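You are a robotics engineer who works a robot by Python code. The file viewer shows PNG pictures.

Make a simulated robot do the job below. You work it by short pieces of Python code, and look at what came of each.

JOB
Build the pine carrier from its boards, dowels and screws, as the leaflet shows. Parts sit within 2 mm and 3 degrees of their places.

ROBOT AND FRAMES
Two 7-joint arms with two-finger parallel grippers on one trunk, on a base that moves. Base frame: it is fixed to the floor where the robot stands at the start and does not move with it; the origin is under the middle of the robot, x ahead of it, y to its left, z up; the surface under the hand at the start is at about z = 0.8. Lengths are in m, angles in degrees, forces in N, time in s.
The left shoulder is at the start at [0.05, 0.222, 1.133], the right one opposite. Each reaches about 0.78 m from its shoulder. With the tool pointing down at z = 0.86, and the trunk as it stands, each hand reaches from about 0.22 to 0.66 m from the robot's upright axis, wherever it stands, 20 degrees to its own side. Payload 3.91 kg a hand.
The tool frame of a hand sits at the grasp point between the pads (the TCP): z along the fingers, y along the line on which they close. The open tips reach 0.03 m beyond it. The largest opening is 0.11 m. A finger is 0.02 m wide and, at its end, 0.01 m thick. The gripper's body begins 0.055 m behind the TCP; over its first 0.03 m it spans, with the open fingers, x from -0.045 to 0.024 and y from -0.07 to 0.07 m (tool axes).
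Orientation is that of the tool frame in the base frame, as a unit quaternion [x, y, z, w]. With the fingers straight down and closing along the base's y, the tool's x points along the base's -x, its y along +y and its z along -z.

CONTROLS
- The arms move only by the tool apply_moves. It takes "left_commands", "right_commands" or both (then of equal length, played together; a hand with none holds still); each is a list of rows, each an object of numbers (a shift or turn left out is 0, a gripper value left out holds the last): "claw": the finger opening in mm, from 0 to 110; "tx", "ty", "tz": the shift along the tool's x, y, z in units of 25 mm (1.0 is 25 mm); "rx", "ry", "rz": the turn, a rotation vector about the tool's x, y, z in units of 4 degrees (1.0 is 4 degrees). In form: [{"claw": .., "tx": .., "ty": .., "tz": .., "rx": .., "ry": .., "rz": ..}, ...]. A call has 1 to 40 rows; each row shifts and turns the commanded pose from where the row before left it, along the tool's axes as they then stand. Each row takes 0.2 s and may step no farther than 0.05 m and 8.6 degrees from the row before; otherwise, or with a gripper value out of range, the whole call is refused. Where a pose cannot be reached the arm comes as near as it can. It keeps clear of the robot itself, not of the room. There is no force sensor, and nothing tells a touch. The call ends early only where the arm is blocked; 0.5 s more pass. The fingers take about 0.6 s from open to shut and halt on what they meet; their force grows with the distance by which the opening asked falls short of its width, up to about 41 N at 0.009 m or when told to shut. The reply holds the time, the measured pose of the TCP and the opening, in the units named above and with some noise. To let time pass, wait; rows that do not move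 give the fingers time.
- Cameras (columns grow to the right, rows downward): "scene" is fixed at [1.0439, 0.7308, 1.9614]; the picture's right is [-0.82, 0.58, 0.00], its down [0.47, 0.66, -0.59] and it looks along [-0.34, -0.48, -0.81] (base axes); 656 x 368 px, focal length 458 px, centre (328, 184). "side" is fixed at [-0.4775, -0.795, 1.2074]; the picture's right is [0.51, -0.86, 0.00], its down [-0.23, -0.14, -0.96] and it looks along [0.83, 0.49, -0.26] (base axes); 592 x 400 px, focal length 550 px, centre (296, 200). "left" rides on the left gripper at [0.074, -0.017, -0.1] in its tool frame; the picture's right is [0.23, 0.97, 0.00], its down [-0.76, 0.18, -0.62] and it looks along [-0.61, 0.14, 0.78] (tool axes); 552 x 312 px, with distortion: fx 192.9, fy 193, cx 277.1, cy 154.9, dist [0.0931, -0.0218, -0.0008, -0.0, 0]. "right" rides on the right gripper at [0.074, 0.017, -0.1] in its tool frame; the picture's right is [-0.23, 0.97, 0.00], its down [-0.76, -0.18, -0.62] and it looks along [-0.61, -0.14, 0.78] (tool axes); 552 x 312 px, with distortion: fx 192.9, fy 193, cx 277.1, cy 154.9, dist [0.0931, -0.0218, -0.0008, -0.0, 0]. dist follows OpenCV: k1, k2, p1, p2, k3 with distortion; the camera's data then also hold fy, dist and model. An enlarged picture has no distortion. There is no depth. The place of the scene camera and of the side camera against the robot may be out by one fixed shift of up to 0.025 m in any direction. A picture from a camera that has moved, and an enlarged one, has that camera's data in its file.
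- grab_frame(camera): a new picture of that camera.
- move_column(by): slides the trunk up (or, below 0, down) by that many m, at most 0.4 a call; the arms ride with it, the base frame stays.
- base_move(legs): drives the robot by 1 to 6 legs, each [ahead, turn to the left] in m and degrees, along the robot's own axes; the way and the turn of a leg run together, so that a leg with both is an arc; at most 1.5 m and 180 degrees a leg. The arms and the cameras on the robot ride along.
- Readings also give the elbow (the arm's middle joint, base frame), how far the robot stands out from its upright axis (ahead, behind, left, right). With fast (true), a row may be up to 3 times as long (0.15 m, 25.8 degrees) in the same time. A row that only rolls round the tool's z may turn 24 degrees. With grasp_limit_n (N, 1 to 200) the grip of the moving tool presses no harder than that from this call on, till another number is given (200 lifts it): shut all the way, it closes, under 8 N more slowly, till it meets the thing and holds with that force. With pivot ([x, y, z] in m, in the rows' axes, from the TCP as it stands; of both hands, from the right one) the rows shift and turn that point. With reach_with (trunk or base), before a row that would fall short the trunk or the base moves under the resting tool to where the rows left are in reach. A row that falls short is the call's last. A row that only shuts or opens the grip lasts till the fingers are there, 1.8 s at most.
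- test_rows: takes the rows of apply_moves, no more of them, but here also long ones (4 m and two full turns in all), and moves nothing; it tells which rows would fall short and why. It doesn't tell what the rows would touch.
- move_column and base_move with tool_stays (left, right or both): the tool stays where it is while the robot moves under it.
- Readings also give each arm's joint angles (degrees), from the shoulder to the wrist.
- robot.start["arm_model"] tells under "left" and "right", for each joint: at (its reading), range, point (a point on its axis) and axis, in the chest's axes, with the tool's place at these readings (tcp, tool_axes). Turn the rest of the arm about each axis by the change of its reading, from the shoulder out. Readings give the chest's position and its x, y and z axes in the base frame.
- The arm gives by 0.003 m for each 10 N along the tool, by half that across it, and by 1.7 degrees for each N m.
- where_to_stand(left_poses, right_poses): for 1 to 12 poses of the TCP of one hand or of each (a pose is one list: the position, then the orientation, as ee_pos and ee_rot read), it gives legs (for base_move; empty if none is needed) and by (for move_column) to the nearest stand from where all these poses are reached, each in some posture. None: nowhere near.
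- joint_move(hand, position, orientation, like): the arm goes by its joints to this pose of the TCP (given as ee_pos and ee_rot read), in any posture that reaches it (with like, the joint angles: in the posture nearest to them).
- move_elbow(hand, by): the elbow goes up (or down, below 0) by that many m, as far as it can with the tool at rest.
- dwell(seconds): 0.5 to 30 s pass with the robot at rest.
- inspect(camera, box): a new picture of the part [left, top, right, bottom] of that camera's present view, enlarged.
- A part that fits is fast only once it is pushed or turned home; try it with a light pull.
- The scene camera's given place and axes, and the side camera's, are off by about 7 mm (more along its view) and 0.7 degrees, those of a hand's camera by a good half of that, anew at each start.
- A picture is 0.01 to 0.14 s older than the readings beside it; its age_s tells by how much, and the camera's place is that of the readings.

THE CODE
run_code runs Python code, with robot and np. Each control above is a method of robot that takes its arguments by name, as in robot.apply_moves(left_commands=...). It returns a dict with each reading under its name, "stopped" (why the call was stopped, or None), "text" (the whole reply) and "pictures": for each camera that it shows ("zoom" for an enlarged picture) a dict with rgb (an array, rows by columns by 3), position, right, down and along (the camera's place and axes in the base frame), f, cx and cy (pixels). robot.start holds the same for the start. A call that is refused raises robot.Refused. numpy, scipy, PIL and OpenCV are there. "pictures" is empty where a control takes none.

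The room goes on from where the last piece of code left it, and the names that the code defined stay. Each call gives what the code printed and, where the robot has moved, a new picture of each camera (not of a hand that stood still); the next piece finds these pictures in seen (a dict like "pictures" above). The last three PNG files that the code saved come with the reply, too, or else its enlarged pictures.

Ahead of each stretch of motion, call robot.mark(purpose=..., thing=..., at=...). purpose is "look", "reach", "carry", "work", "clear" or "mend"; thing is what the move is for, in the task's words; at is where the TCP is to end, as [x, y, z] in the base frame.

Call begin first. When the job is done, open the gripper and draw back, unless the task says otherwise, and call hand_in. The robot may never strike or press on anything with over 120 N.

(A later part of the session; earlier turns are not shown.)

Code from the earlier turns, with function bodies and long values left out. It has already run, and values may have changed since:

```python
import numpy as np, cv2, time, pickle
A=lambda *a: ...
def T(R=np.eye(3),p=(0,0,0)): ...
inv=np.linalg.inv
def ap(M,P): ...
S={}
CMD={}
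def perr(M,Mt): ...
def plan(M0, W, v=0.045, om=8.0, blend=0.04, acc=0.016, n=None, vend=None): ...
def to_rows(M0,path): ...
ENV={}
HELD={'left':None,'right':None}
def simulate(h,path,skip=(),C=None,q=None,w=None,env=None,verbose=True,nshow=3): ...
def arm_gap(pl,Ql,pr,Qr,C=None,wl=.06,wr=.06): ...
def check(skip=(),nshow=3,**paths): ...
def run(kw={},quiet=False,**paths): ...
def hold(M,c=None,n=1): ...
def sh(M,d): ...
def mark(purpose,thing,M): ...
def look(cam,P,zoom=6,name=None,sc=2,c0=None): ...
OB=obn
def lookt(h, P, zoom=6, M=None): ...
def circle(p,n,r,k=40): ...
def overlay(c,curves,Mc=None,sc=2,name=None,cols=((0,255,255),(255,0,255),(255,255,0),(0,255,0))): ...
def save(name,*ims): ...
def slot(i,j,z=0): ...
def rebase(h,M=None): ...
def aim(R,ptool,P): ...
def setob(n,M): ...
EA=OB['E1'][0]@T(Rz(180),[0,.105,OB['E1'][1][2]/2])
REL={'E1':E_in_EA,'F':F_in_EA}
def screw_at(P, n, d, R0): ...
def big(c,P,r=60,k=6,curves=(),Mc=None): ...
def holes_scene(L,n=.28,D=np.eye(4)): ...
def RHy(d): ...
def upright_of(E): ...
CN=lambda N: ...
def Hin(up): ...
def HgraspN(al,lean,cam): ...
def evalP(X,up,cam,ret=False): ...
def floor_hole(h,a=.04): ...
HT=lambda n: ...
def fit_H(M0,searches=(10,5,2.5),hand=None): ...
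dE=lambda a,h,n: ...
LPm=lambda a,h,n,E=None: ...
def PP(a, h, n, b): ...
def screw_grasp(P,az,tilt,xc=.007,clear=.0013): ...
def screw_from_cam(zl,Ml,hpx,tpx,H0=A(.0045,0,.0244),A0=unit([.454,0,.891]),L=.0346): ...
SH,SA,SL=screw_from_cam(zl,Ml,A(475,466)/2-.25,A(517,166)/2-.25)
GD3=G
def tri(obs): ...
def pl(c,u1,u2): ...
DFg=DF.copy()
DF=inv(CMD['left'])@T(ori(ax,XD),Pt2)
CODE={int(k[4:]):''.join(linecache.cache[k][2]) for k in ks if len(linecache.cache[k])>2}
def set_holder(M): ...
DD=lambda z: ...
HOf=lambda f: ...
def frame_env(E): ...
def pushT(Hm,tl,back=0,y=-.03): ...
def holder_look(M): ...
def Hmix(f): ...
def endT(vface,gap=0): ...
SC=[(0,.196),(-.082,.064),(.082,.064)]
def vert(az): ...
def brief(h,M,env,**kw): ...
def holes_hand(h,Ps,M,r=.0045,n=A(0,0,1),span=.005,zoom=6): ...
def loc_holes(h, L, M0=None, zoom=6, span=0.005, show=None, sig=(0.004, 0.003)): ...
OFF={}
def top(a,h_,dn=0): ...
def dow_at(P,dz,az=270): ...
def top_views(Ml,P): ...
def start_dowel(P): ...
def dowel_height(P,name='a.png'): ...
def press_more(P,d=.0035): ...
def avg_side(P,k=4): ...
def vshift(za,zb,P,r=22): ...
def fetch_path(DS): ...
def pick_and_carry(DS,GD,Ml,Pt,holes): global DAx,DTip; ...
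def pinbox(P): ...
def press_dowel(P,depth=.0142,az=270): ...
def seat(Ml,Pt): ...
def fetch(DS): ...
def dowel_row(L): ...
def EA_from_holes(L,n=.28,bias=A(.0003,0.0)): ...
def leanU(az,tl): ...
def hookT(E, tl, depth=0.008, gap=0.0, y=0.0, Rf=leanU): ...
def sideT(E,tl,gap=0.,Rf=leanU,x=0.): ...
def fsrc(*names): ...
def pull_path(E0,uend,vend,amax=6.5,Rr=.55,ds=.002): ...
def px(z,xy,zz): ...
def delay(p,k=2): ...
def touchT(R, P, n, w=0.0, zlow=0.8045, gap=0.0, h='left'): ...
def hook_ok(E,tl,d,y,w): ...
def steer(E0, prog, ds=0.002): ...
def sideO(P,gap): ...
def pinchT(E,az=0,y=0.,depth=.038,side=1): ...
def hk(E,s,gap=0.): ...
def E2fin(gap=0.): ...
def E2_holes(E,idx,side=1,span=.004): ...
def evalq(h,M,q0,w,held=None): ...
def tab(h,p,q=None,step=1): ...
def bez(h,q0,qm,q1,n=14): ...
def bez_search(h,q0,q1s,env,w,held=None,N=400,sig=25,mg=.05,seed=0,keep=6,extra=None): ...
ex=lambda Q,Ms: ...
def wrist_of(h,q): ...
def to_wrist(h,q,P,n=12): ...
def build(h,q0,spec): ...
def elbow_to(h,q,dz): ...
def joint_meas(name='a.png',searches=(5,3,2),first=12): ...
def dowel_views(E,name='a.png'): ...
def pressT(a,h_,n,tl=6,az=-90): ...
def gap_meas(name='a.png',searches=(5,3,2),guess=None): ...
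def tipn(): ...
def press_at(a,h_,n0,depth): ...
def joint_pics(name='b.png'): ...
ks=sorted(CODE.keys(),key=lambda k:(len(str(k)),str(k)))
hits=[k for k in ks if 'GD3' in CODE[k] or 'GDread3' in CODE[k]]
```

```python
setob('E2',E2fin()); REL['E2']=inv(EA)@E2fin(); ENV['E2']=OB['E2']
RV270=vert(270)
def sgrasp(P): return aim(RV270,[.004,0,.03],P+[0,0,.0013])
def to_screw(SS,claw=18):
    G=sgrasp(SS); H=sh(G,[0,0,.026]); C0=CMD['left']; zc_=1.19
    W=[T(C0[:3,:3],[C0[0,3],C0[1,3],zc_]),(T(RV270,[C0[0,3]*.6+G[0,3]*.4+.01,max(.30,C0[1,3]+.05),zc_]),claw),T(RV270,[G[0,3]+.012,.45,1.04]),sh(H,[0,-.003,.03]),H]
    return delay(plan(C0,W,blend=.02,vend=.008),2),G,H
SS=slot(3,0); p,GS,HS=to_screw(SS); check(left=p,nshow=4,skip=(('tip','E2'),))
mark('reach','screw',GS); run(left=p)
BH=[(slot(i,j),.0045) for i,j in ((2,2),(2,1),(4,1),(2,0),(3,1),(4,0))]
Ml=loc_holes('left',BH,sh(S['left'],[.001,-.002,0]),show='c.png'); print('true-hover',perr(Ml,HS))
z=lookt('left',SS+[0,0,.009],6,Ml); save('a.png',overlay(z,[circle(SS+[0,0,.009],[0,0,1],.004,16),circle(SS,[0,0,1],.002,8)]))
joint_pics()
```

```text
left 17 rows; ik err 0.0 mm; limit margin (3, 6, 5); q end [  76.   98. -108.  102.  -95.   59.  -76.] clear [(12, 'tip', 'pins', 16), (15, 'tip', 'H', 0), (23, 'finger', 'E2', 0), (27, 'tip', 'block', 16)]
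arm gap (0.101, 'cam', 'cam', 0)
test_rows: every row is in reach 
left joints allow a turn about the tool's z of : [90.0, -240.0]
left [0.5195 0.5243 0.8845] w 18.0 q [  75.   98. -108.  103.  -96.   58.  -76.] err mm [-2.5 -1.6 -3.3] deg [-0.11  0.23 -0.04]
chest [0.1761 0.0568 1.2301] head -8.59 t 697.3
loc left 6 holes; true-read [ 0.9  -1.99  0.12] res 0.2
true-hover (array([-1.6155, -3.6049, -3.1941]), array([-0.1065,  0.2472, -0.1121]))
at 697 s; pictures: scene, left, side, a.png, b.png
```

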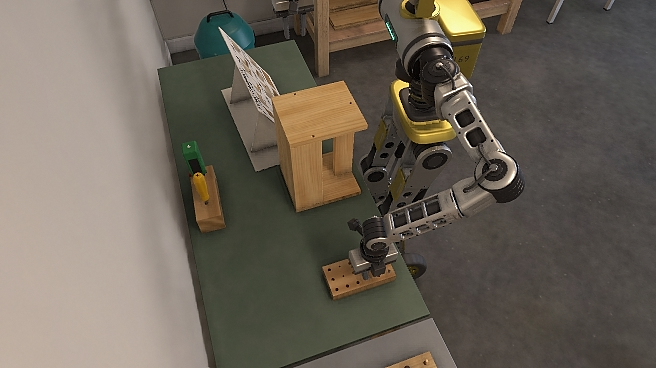

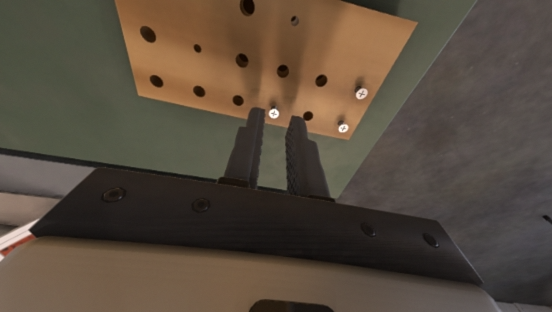

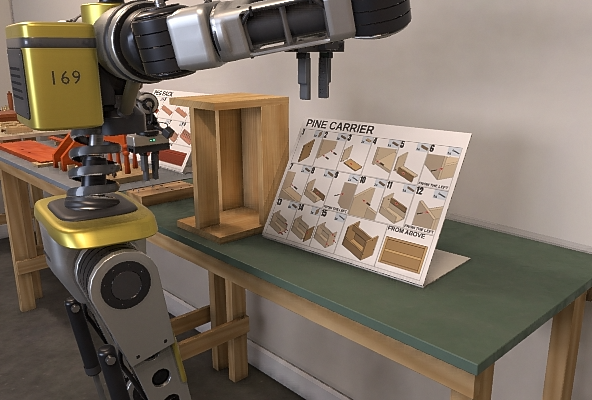

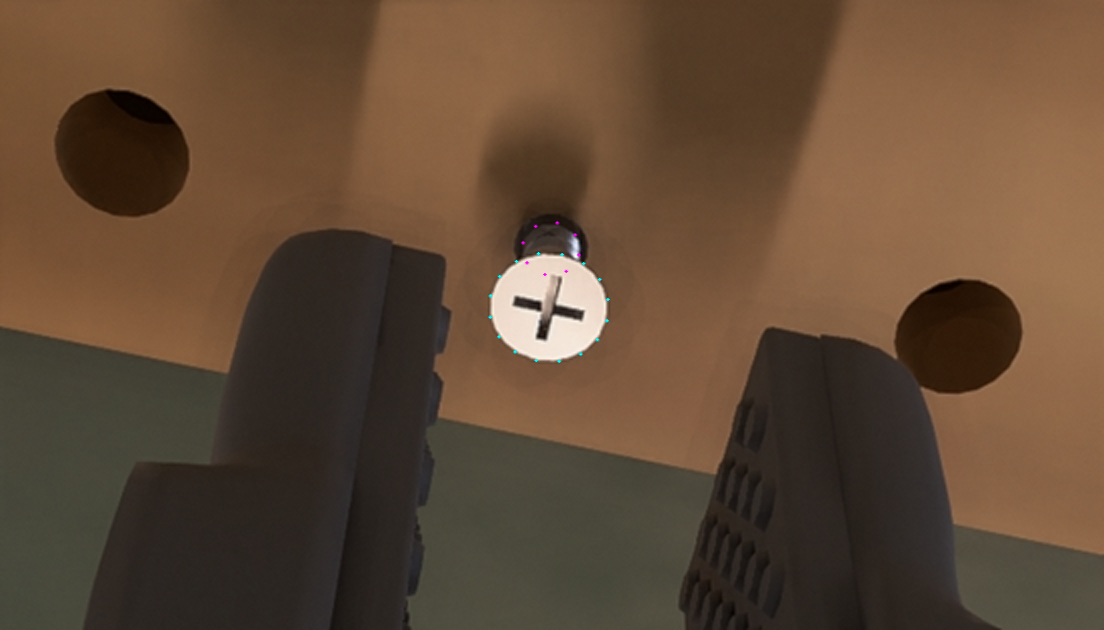

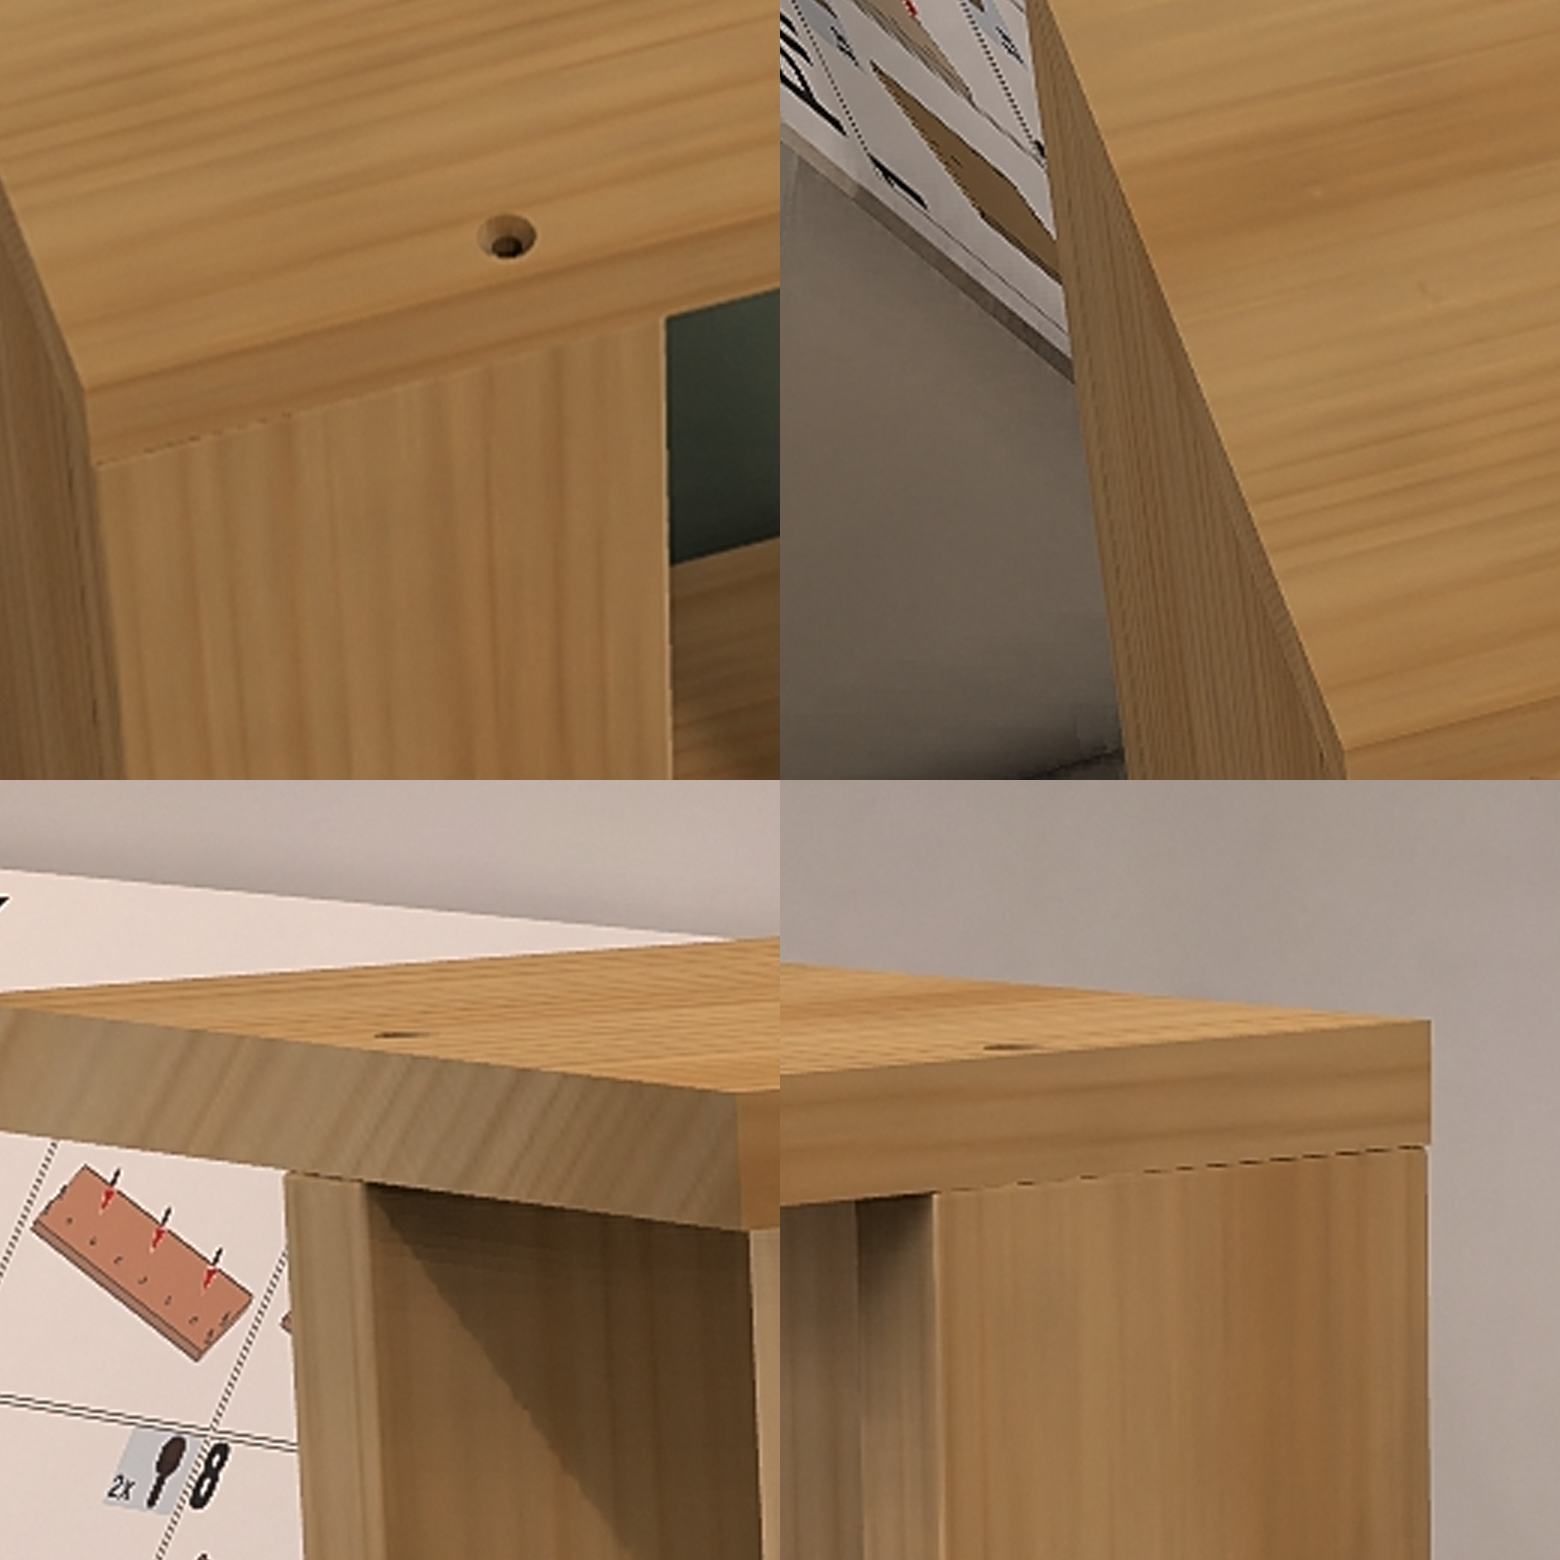

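```python
def pick_screw(SS,GS,Ml):
    global SH,SA
    rebase('left',Ml); G=sh(GS,[0,0,.0003]); run(left=plan(CMD['left'],[G],v=.012,acc=.006,vend=.003),quiet=True)
    Mt=loc_holes('left',BH,sh(S['left'],OFF['left'])); hp=ap(inv(Mt),SS+[0,0,.009]); print('head in tool',(hp*1e3).round(2))
    if abs(hp[1])>.0009:
        run(left=hold(CMD['left']@T(p=[0,hp[1]*.8,0])),quiet=True); Mt=loc_holes('left',BH,sh(S['left'],OFF['left'])); hp=ap(inv(Mt),SS+[0,0,.009]); print('head in tool',(hp*1e3).round(2))
    assert abs(hp[1])<.0015 and .020<hp[2]<.0255
    run(left=hold(CMD['left'],0),quiet=True); print('w',S['leftw']); assert S['leftw']>.004
    SH=A(hp[0],0,hp[2]); SA=Mt[:3,:3].T@A(0,0,-1)
Pt=top(-.082,.064,.0156)
pick_screw(SS,GS,Ml)
mark('carry','screw',screw_at(Pt,A(0,0,-1),-.0156,RV270))
run(left=plan(CMD['left'],[sh(CMD['left'],[0,0,.042])],v=.016,acc=.006))
Ml=loc_holes('left',BH,sh(S['left'],OFF['left']))
zl=lookt('left',ap(Ml,SH+SA*SL*.6),6,Ml); cv=[ap(Ml,SH+np.outer([0,SL*.5,SL],SA))]; save('a.png',overlay(zl,cv))
```

```text
left joints allow a turn about the tool's z of : [90.0, -240.0]
  weak hole [0.552 0.462 0.831] 0.34
loc left 5 holes; true-read [ 0.3  -2.53  1.02] res 0.3
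head in tool [ 4.58 -0.33 22.18]
left joints allow a turn about the tool's z of : [90.0, -240.0]
w 0.0064
left joints allow a turn about the tool's z of : [90.0, -240.0]
left [0.5214 0.5285 0.9037] w 6.4 q [  75.  100. -104.  104.  -95.   61.  -76.] err mm [-0.6  2.6 -0.4] deg [ 0.25 -0.05 -0.04]
chest [0.1761 0.0568 1.2301] head -8.60 t 700.3
  weak hole [0.552 0.462 0.831] 0.44
loc left 5 holes; true-read [ 1.52 -2.63 -0.02] res 0.3
at 700 s; pictures: scene, left, side, a.png
```

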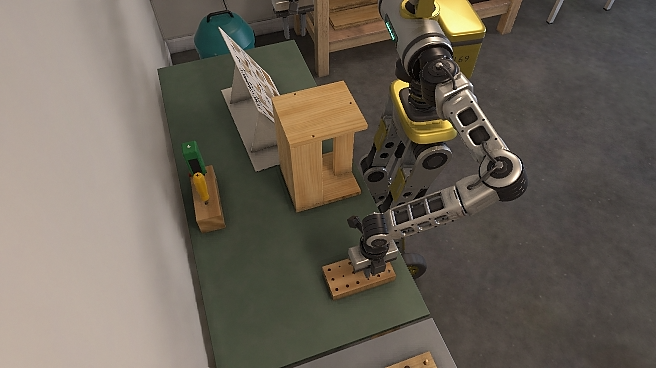

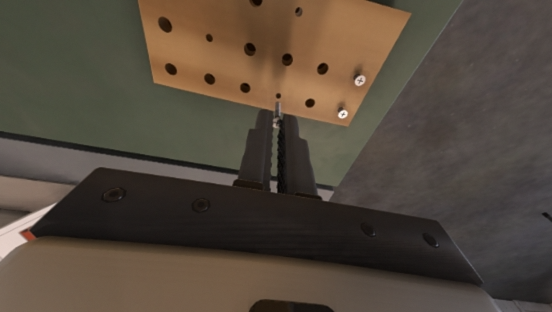

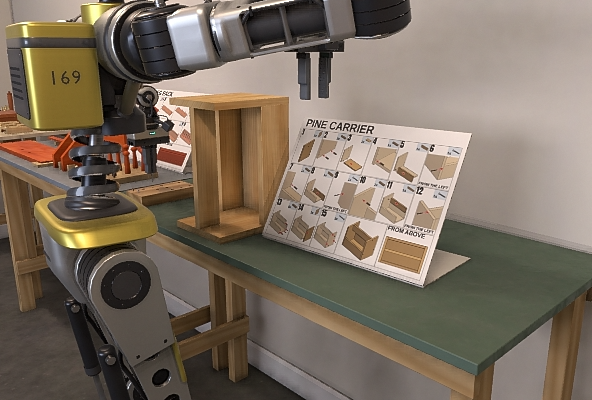

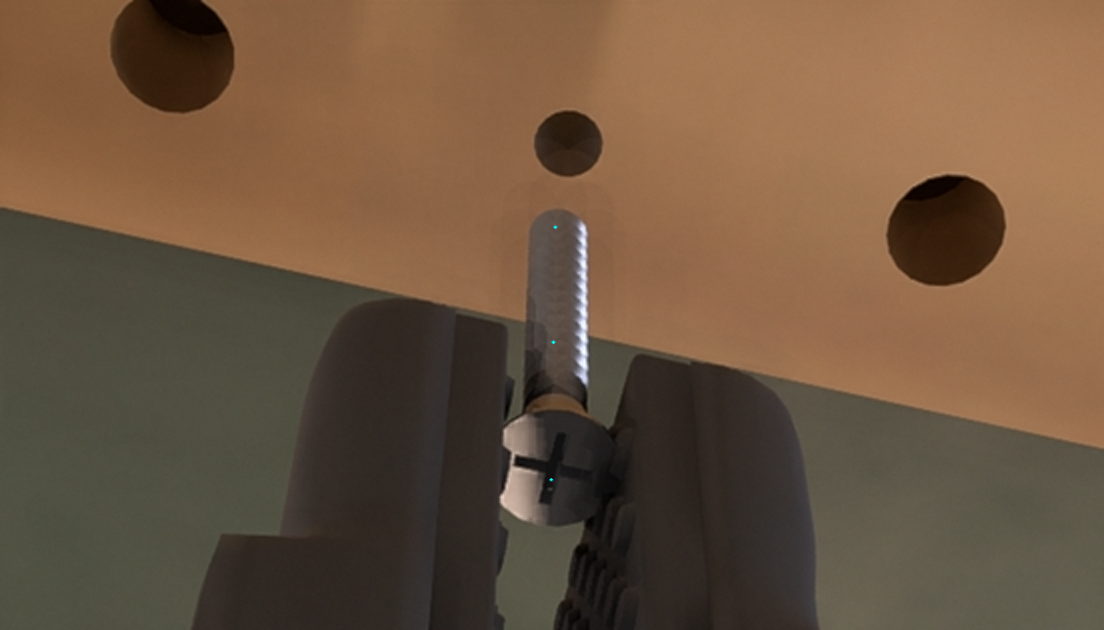

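```python
DN=A(0,0,-1.)
def carry_screw(Pt,d=.007):
    HELD['left']=SH+np.outer([0,.017,.035],SA); C0=CMD['left']; Mh=screw_at(Pt,DN,d,RV270); zc_=1.192
    W=[T(RV270,[C0[0,3]+.015,.45,1.05]),T(RV270,[C0[0,3]*.5+Mh[0,3]*.5+.015,max(.29,Mh[1,3]+.055),zc_]),T(RV270,[Mh[0,3],Mh[1,3]+.012,zc_]),Mh]
    p=plan(C0,W,blend=.02,vend=.006); Q,L=simulate('left',p,nshow=4); print(arm_gap(p,Q,[(S['right'],None)],[S['rightq']],wl=.01,wr=.04))
    t=robot.test_rows(left_commands=to_rows(CMD['left'],p))['text']; assert 'every' in t and L[0][0]>.004,t
    run(left=p)
def screw_views(Pt,Ml,name='a.png'):
    cv=[circle(Pt,[0,0,1],.004,16),ap(Ml,SH+np.outer([0,SL*.5,SL],SA)),Pt+np.outer([0,.005,.01,.02],[0,0,1])]; m=Pt+[0,0,.012]
    zl=lookt('left',m,6,Ml); zc=look('scene',m,6); zs=avg_side(m,2)
    i0,f0=big(zl,m,110,3,cv); i1,f1=big(zc,m,55,6,cv); i2,f2=big(zs,m,55,6,cv); save(name,np.hstack([i0,i1,i2])); return (zl,f0),(zc,f1),(zs,f2)
def loc_top(hs):
    return loc_holes('left',[(top(a,h_,.0156),.0042) for a,h_ in hs],sh(S['left'],[.001,-.002,0]),show='c.png')
o=holes_scene([(a,h_,.0042) for a,h_ in SC],n=.2956)
carry_screw(Pt)
Ml=loc_top([SC[1],SC[0]]); print('tip-hole',((ap(Ml,SH+SA*SL)-Pt)*1e3).round(2)); VV=screw_views(Pt,Ml)
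```

```text
(0, 0.196) [ -0.91 197.37 295.6 ] r 4.05 sc 0.62
(-0.082, 0.064) [-82.91  65.29 295.6 ] r 4.05 sc 0.66
(0.082, 0.064) [ 80.89  65.57 295.6 ] r 4.05 sc 0.55
left 18 rows; ik err 0.0 mm; limit margin (2, 6, 9); q end [101.  27. -78. 103. -76. 105.  -3.] clear [(7, 'held', 'E2', 17), (15, 'held', 'pins', 0), (22, 'held', 'S1', 17), (30, 'held', 'block', 0)]
(0.052, 'cam', 'cam', 17)
left joints allow a turn about the tool's z of : [170.0, -210.0]
left [0.5726 0.0702 1.172 ] w 6.4 q [106.  28. -84. 103. -73. 100.  -4.] err mm [-0.3  2.2 -2.8] deg [-0.09  0.05  0.03]
chest [0.1762 0.0568 1.2299] head -8.60 t 704.3
  weak hole [0.573 0.064 1.111] 0.45
loc left 1 holes; true-read [ 1.72 -1.42 -0.13] res 0.0
tip-hole [1.41 0.66 4.07]
at 704 s; pictures: scene, left, side, c.png, a.png
```

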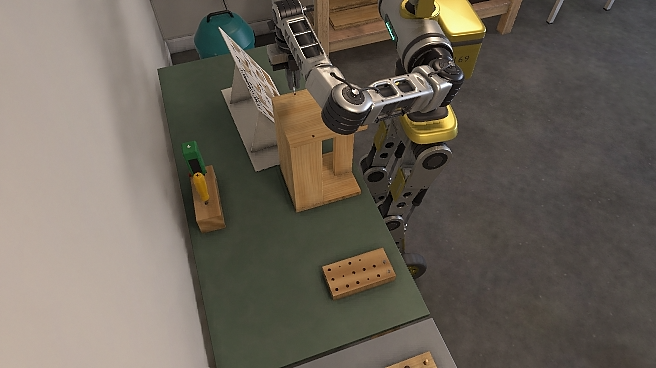

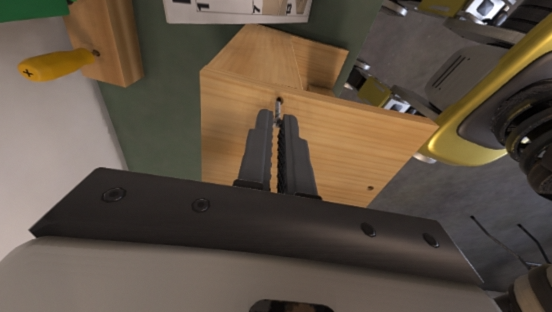

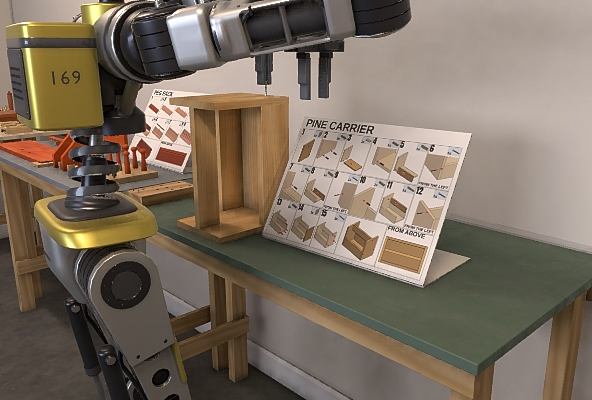

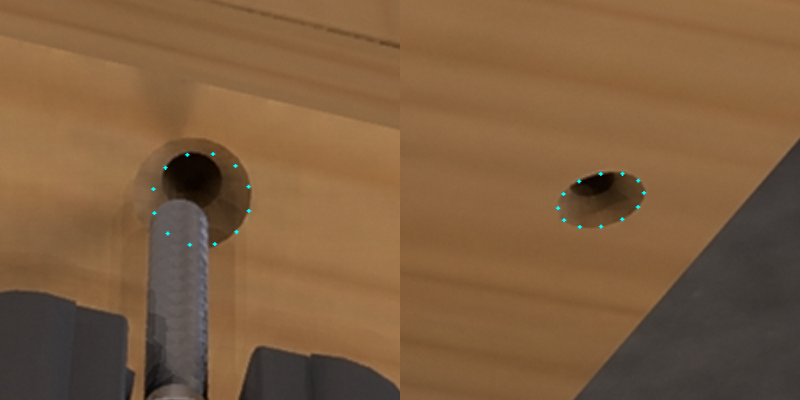

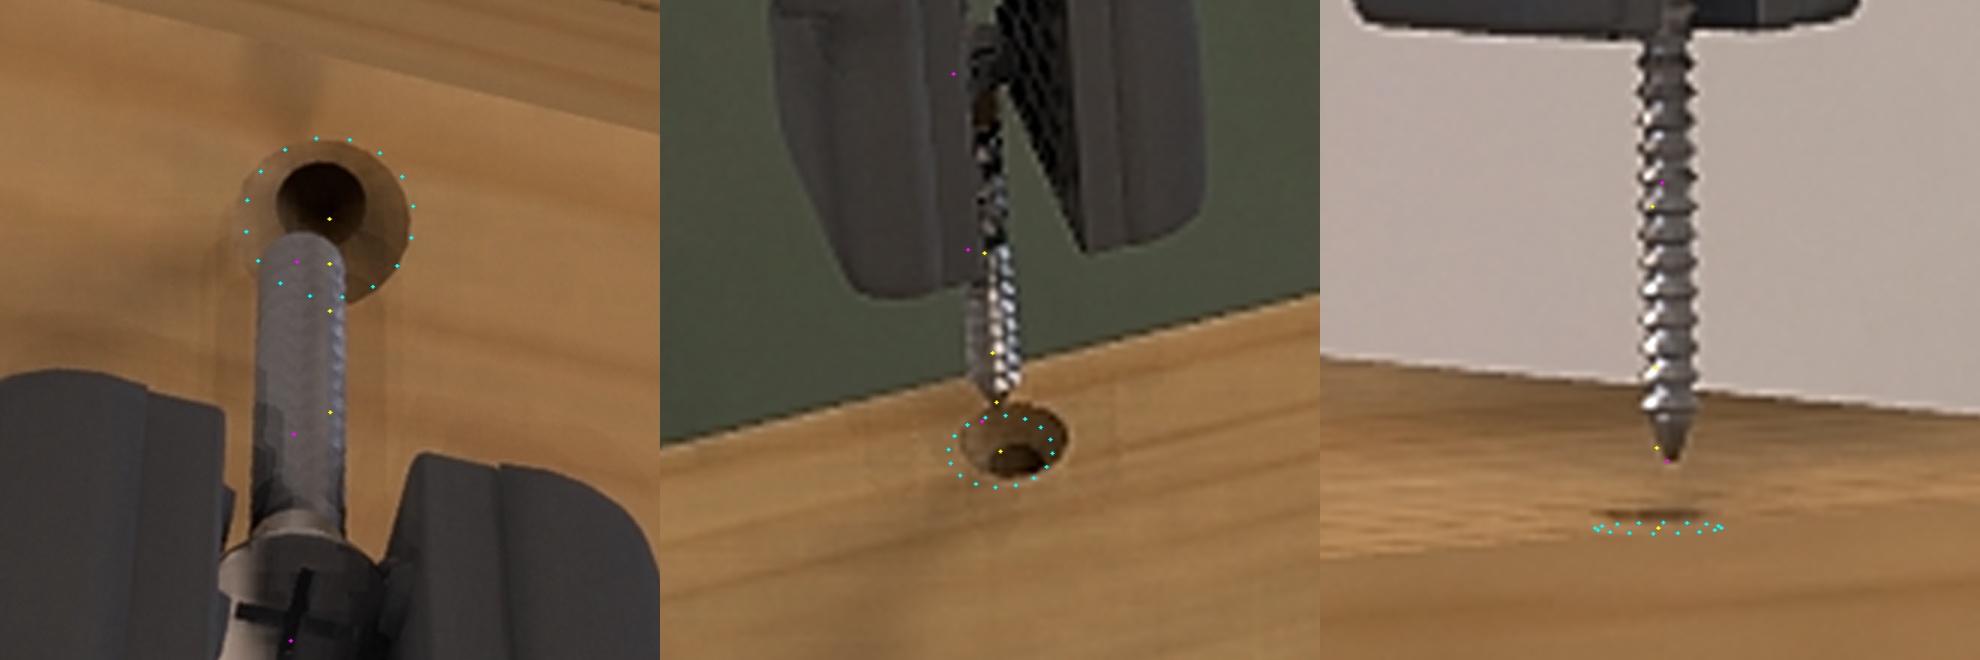

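```python
def insert_screw(Pt,off,hgt):
    M1=sh(CMD['left'],[-off[0],-off[1],-.001]); M2=sh(CMD['left'],[-off[0],-off[1],-hgt-.0152]); z0=S['left'][2,3]
    mark('work','screw',M2); run(left=plan(CMD['left'],[M1,M2],v=.004,acc=.0015,blend=.0005,vend=.002)); print('went down',(z0-S['left'][2,3])*1e3)
insert_screw(Pt,(.0009,-.0003),.0033)
Ml=sh(S['left'],OFF['left']); VV=screw_views(Pt,Ml)
```

```text
left joints allow a turn about the tool's z of : [170.0, -180.0]
left [0.572  0.0693 1.1552] w 6.4 q [104.  28. -85. 105. -75.  98.  -3.] err mm [-0.   1.  -1.1] deg [ 0.   -0.02 -0.04]
chest [0.1761 0.0569 1.2298] head -8.60 t 706.0
went down 16.799999999999926
at 706 s; pictures: scene, left, side, a.png
```

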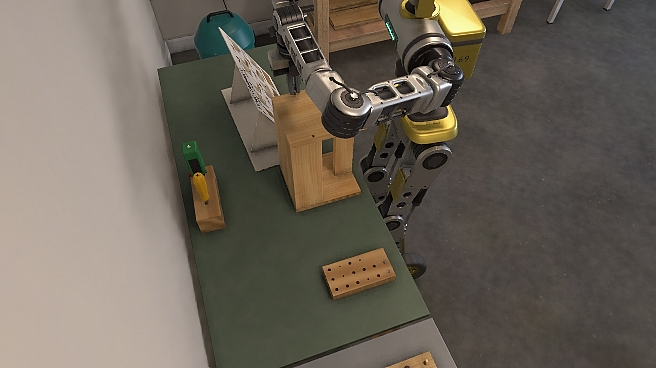

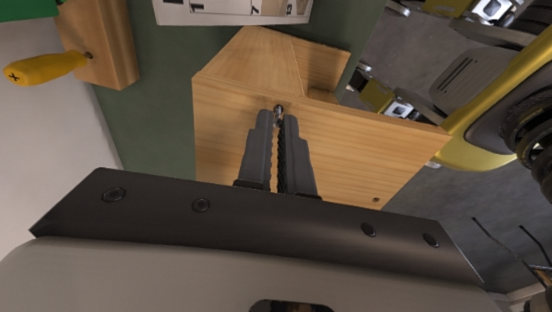

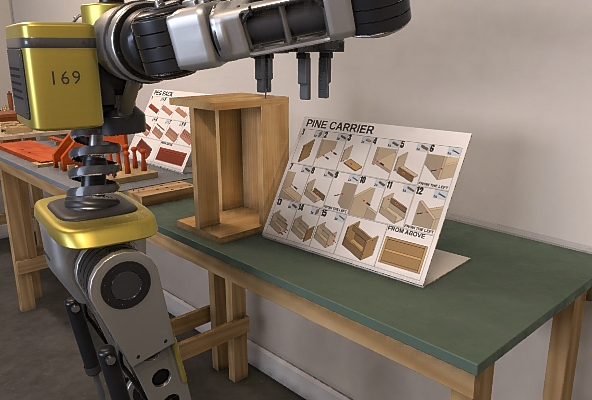

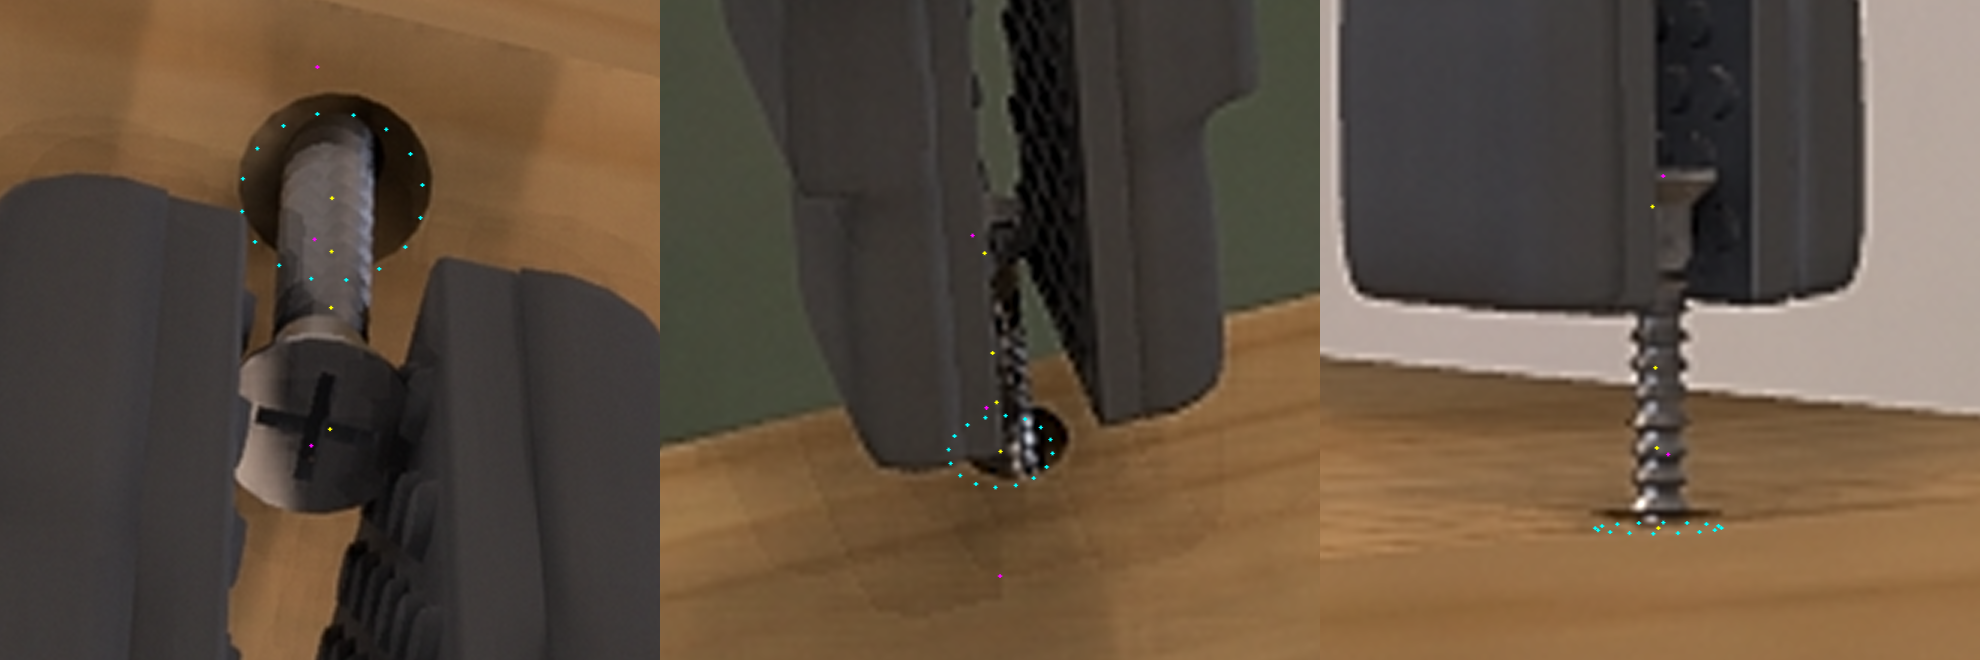

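```python
def release_screw(Pt,key):
    run(left=plan(CMD['left'],[sh(CMD['left'],[0,0,-.0022])],v=.002),quiet=True); HELD['left']=None
    mark('clear','screw',sh(CMD['left'],[0,0,.035])); run(left=hold(CMD['left'],18),quiet=True); ENV[key]=(T(p=Pt+[0,0,.0105]),A(.008,.008,.021))
def proud(L,name='b.png'):
    ims=[]
    for a,h_ in L:
        P=top(a,h_,.0164); zs=avg_side(P+[0,0,.01],2); ims.append(big(zs,P+[0,0,.01],40,7,[P+np.outer([0,.005,.01,.015,.02],[0,0,1])])[0])
    save(name,np.hstack(ims))
def fetch_screw(SS):
    p,GS,HS=to_screw(SS,None); Q,L=simulate('left',p[1:],nshow=3)
    t=robot.test_rows(left_commands=to_rows(CMD['left'],p))['text']; assert 'every' in t and L[0][0]>.003,t
    mark('reach','screw',GS); run(left=p); Ml=loc_holes('left',BH,sh(S['left'],[.001,-.002,0]))
    z=lookt('left',SS+[0,0,.009],6,Ml); save('a.png',overlay(z,[circle(SS+[0,0,.009],[0,0,1],.004,16),circle(SS,[0,0,1],.002,8)],sc=1.5)); return GS,Ml
release_screw(Pt,'s1')
BH=[(slot(i,j),.0045) for i,j in ((2,1),(4,1),(3,1),(4,0),(2,0))]
SS=slot(5,1); GS,Ml=fetch_screw(SS); proud([SC[1]])
```

```text
left joints allow a turn about the tool's z of : [170.0, -180.0]
left joints allow a turn about the tool's z of : [170.0, -180.0]
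left 17 rows; ik err 0.0 mm; limit margin (4, 6, 5); q end [  85.  108. -119.  117. -105.   60.  -69.] clear [(12, 'tip', 'pins', 16), (27, 'tip', 'block', 16), (29, 'tip', 's1', 0)]
left joints allow a turn about the tool's z of : [100.0, -260.0]
left [0.4627 0.4973 0.8854] w 18.1 q [  85.  109. -119.  117. -105.   60.  -70.] err mm [ 0.7  1.3 -2.4] deg [-0.02  0.16 -0.13]
chest [0.1772 0.058  1.2288] head -8.59 t 711.3
loc left 5 holes; true-read [ 0.37 -1.63  2.47] res 0.2
at 711 s; pictures: scene, left, side, a.png, b.png
```

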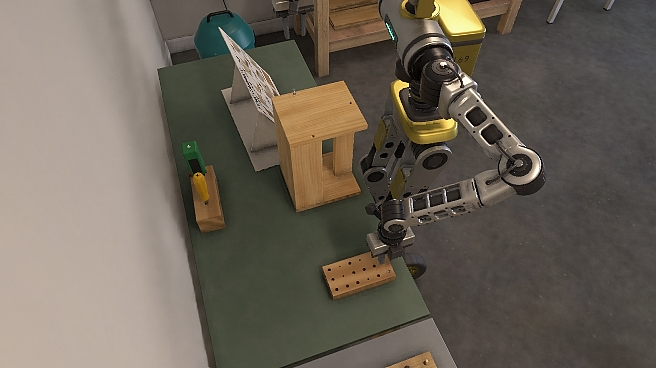

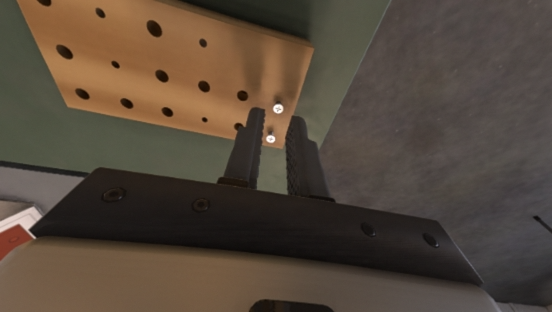

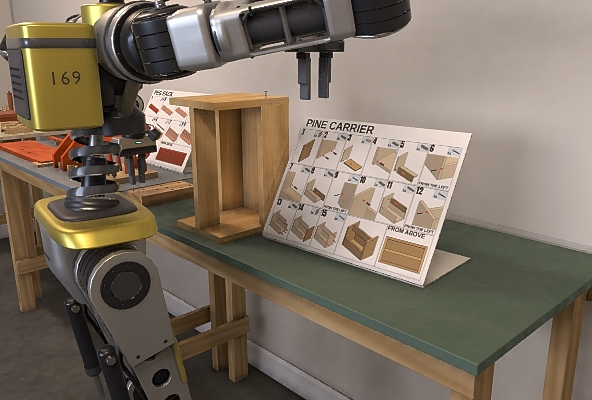

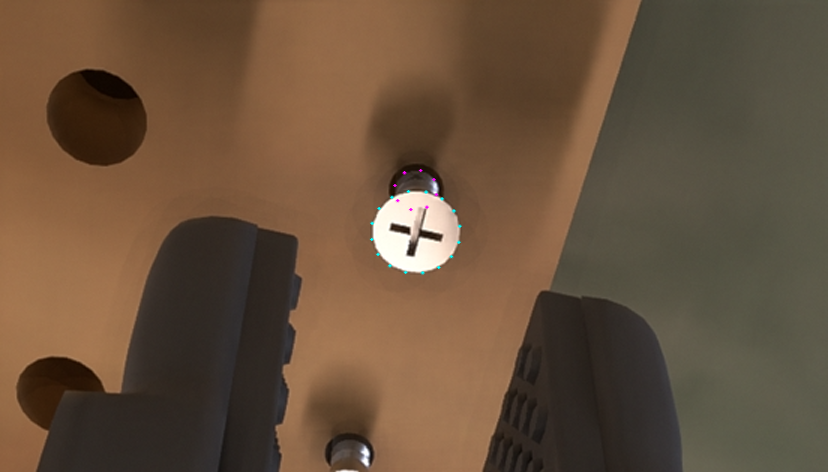

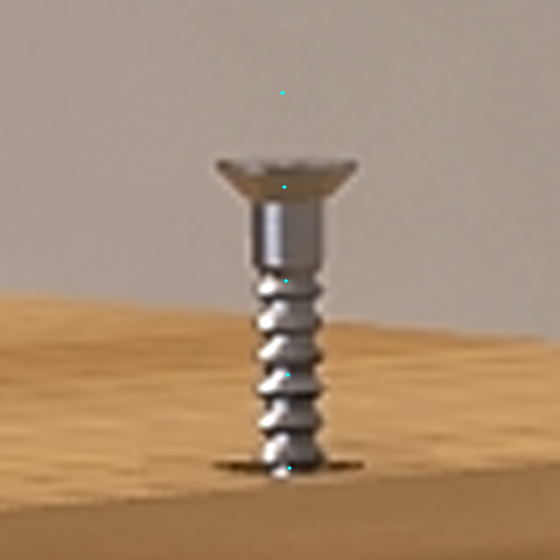

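```python
def holeB(i): return top(SC[i][0]-.0003,SC[i][1]+.001,.0164)
Pt=holeB(0)
pick_screw(SS,GS,Ml)
mark('carry','screw',screw_at(Pt,DN,-.0156,RV270))
def carry_screw(Pt,d=.007):
    HELD['left']=SH+np.outer([0,.017,.035],SA); C0=CMD['left']; Mh=screw_at(Pt,DN,d,RV270); zc_=1.192
    pa=plan(C0,[sh(C0,[0,0,.036])],v=.018,acc=.006,vend=.018); C1=pa[-1][0]
    W=[sh(C1,[0,0,.02]),T(RV270,[C0[0,3]+.025,.44,1.05]),T(RV270,[max(.53,Mh[0,3]),max(.29,Mh[1,3]+.055),zc_]),T(RV270,[Mh[0,3]+.005,Mh[1,3]+.012,zc_]),Mh]
    p=pa+plan(C1,W,blend=.02,acc=.022,vend=.006); Q,L=simulate('left',p[2:],nshow=4); print(arm_gap(p[2:],Q,[(S['right'],None)],[S['rightq']],wl=.01,wr=.04))
    t=robot.test_rows(left_commands=to_rows(CMD['left'],p))['text']; assert 'every' in t and L[0][0]>.004,t
    run(left=p)
carry_screw(Pt)
Ml=sh(S['left'],[.0005,-.0015,.0005]); print('tip-hole',((ap(Ml,SH+SA*SL)-Pt)*1e3).round(2)); VV=screw_views(Pt,Ml)
```

```text
left joints allow a turn about the tool's z of : [100.0, -260.0]
loc left 5 holes; true-read [ 0.72 -2.25 -0.15] res 0.3
head in tool [ 5.06 -0.2  22.75]
left joints allow a turn about the tool's z of : [100.0, -260.0]
w 0.0062
left 18 rows; ik err 0.0 mm; limit margin (4, 6, 10); q end [112.  44. -77. 136. -58.  97.  14.] clear [(-5, 'held', 'pins', 1), (-3, 'held', 'block', 0), (7, 'held', 'E2', 17), (23, 'held', 'H', 17)]
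(0.115, 'cam', 'cam', 17)
Traceback (most recent call last):
  File "code433", line 12, in <module>
    carry_screw(Pt)
    ~~~~~~~~~~~^^^^
  File "code433", line 10, in carry_screw
    t=robot.test_rows(left_commands=to_rows(CMD['left'],p))['text']; assert 'every' in t and L[0][0]>.004,t
                                                                            ^^^^^^^^^^^^^^^^^^^^^^^^^^^^^
AssertionError: every row is in reach
at 713 s; pictures: scene, left, side, 2042_zoom.png, 2043_zoom.png, 2044_zoom.png
```

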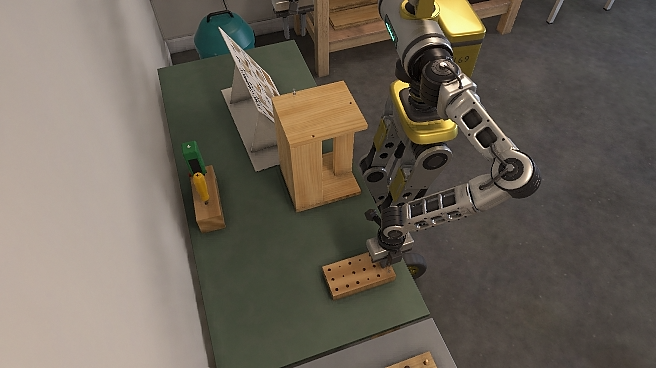

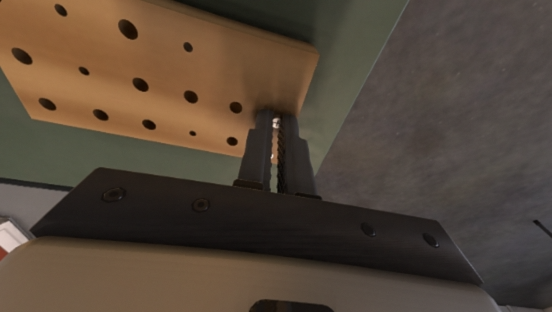

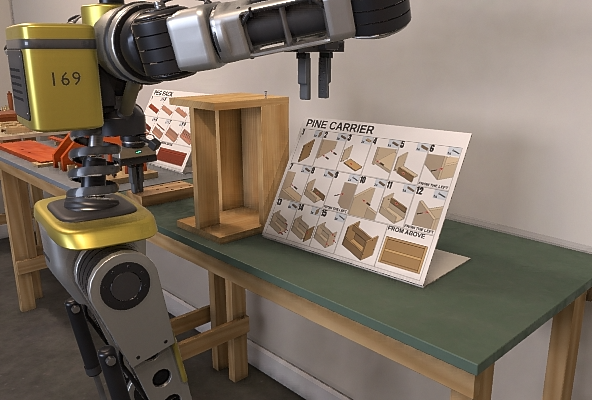

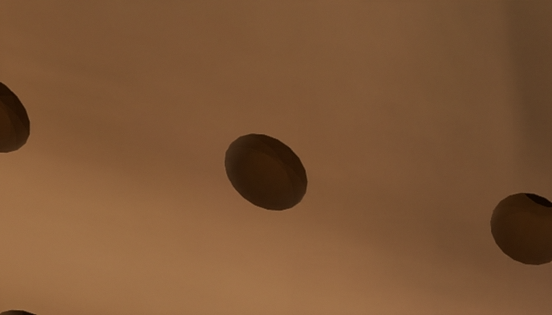

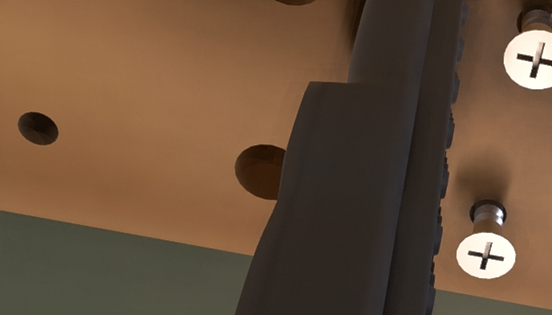

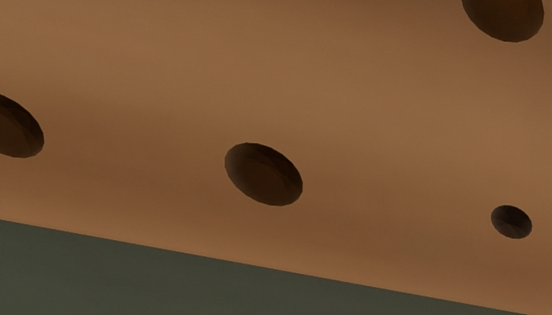

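```python
def carry_screw(Pt,d=.007):
    HELD['left']=SH+np.outer([0,.017,.035],SA); C0=CMD['left']; Mh=screw_at(Pt,DN,d,RV270); zc_=1.192
    pa=plan(C0,[sh(C0,[0,0,.036])],v=.018,acc=.006,vend=.018); C1=pa[-1][0]
    W=[sh(C1,[0,0,.02]),T(RV270,[C0[0,3]+.025,.44,1.05]),T(RV270,[max(.53,Mh[0,3]),max(.29,Mh[1,3]+.055),zc_]),T(RV270,[Mh[0,3]+.005,Mh[1,3]+.012,zc_]),Mh]
    p=pa+plan(C1,W,blend=.02,acc=.022,vend=.006); Q,L=simulate('left',p,nshow=4,skip=(('held','pins'),('held','block'),('tip','pins'),('tip','block')))
    t=robot.test_rows(left_commands=to_rows(CMD['left'],p))['text']; assert 'every' in t and L[0][0]>.004,t
    run(left=p)
carry_screw(Pt)
Ml=sh(S['left'],[.0005,-.0015,.0005]); print('tip-hole',((ap(Ml,SH+SA*SL)-Pt)*1e3).round(2)); VV=screw_views(Pt,Ml)
```

```text
left 20 rows; ik err 0.0 mm; limit margin (4, 6, 12); q end [112.  44. -77. 136. -58.  97.  14.] clear [(7, 'held', 'E2', 19), (8, 'held', 'bench', 0), (14, 'finger', 'pins', 0), (23, 'held', 'H', 19)]
left joints allow a turn about the tool's z of : [190.0, -190.0]
left [0.4412 0.154  1.1742] w 6.2 q [114.  45. -78. 136. -58.  96.  14.] err mm [ 0.8  2.9 -1.9] deg [ 0.22 -0.06  0.44]
chest [0.177  0.0586 1.2281] head -8.60 t 717.7
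tip-hole [1.42 1.66 5.54]
at 718 s; pictures: scene, left, side, a.png
```

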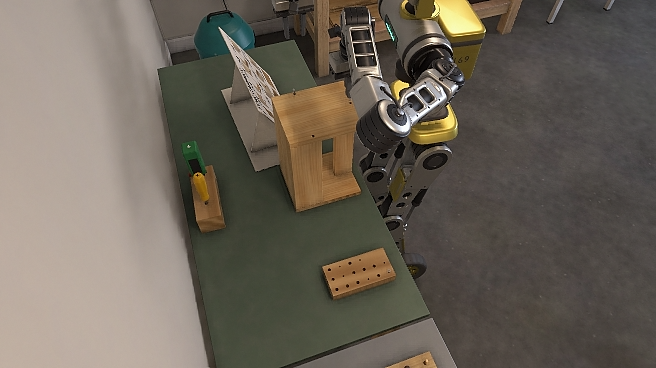

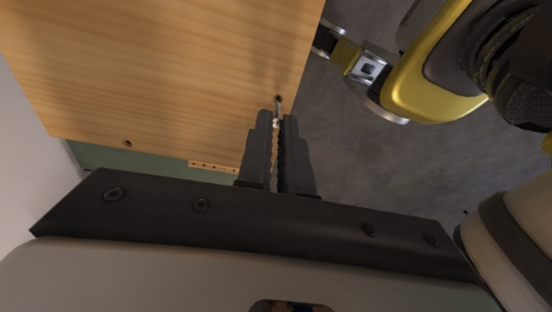

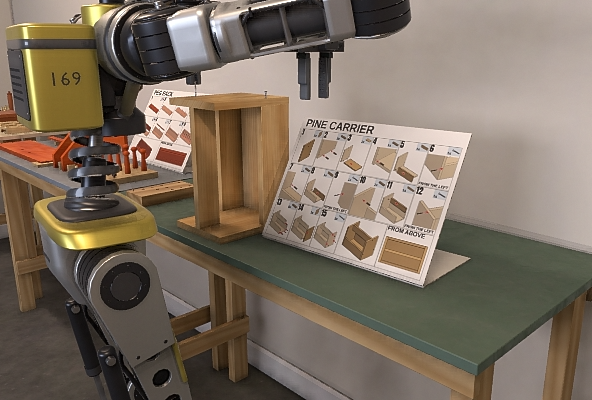

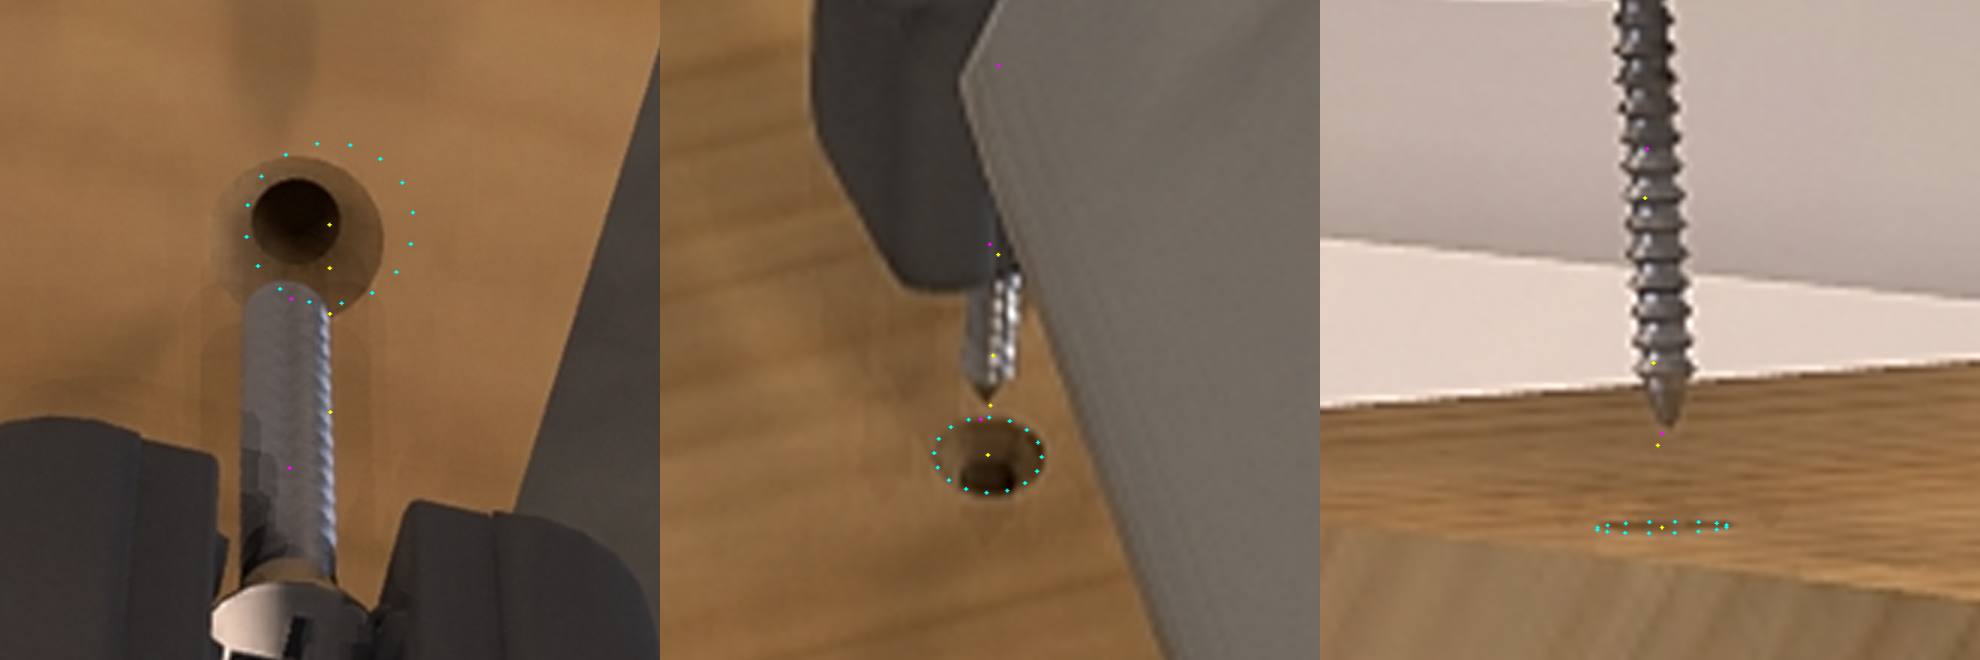

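```python
insert_screw(Pt,(.0005,0),.0058+.0022)
Ml=sh(S['left'],[.0005,-.0015,.0005]); VV=screw_views(Pt,Ml)
```

```text
left joints allow a turn about the tool's z of : [190.0, -190.0]
left [0.4399 0.1532 1.1513] w 6.2 q [111.  46. -81. 139. -62.  94.  15.] err mm [-0.   2.2 -1.6] deg [ 0.15 -0.15  0.44]
chest [0.177  0.0586 1.2281] head -8.60 t 719.8
went down 22.89999999999992
at 720 s; pictures: scene, left, side, a.png
```

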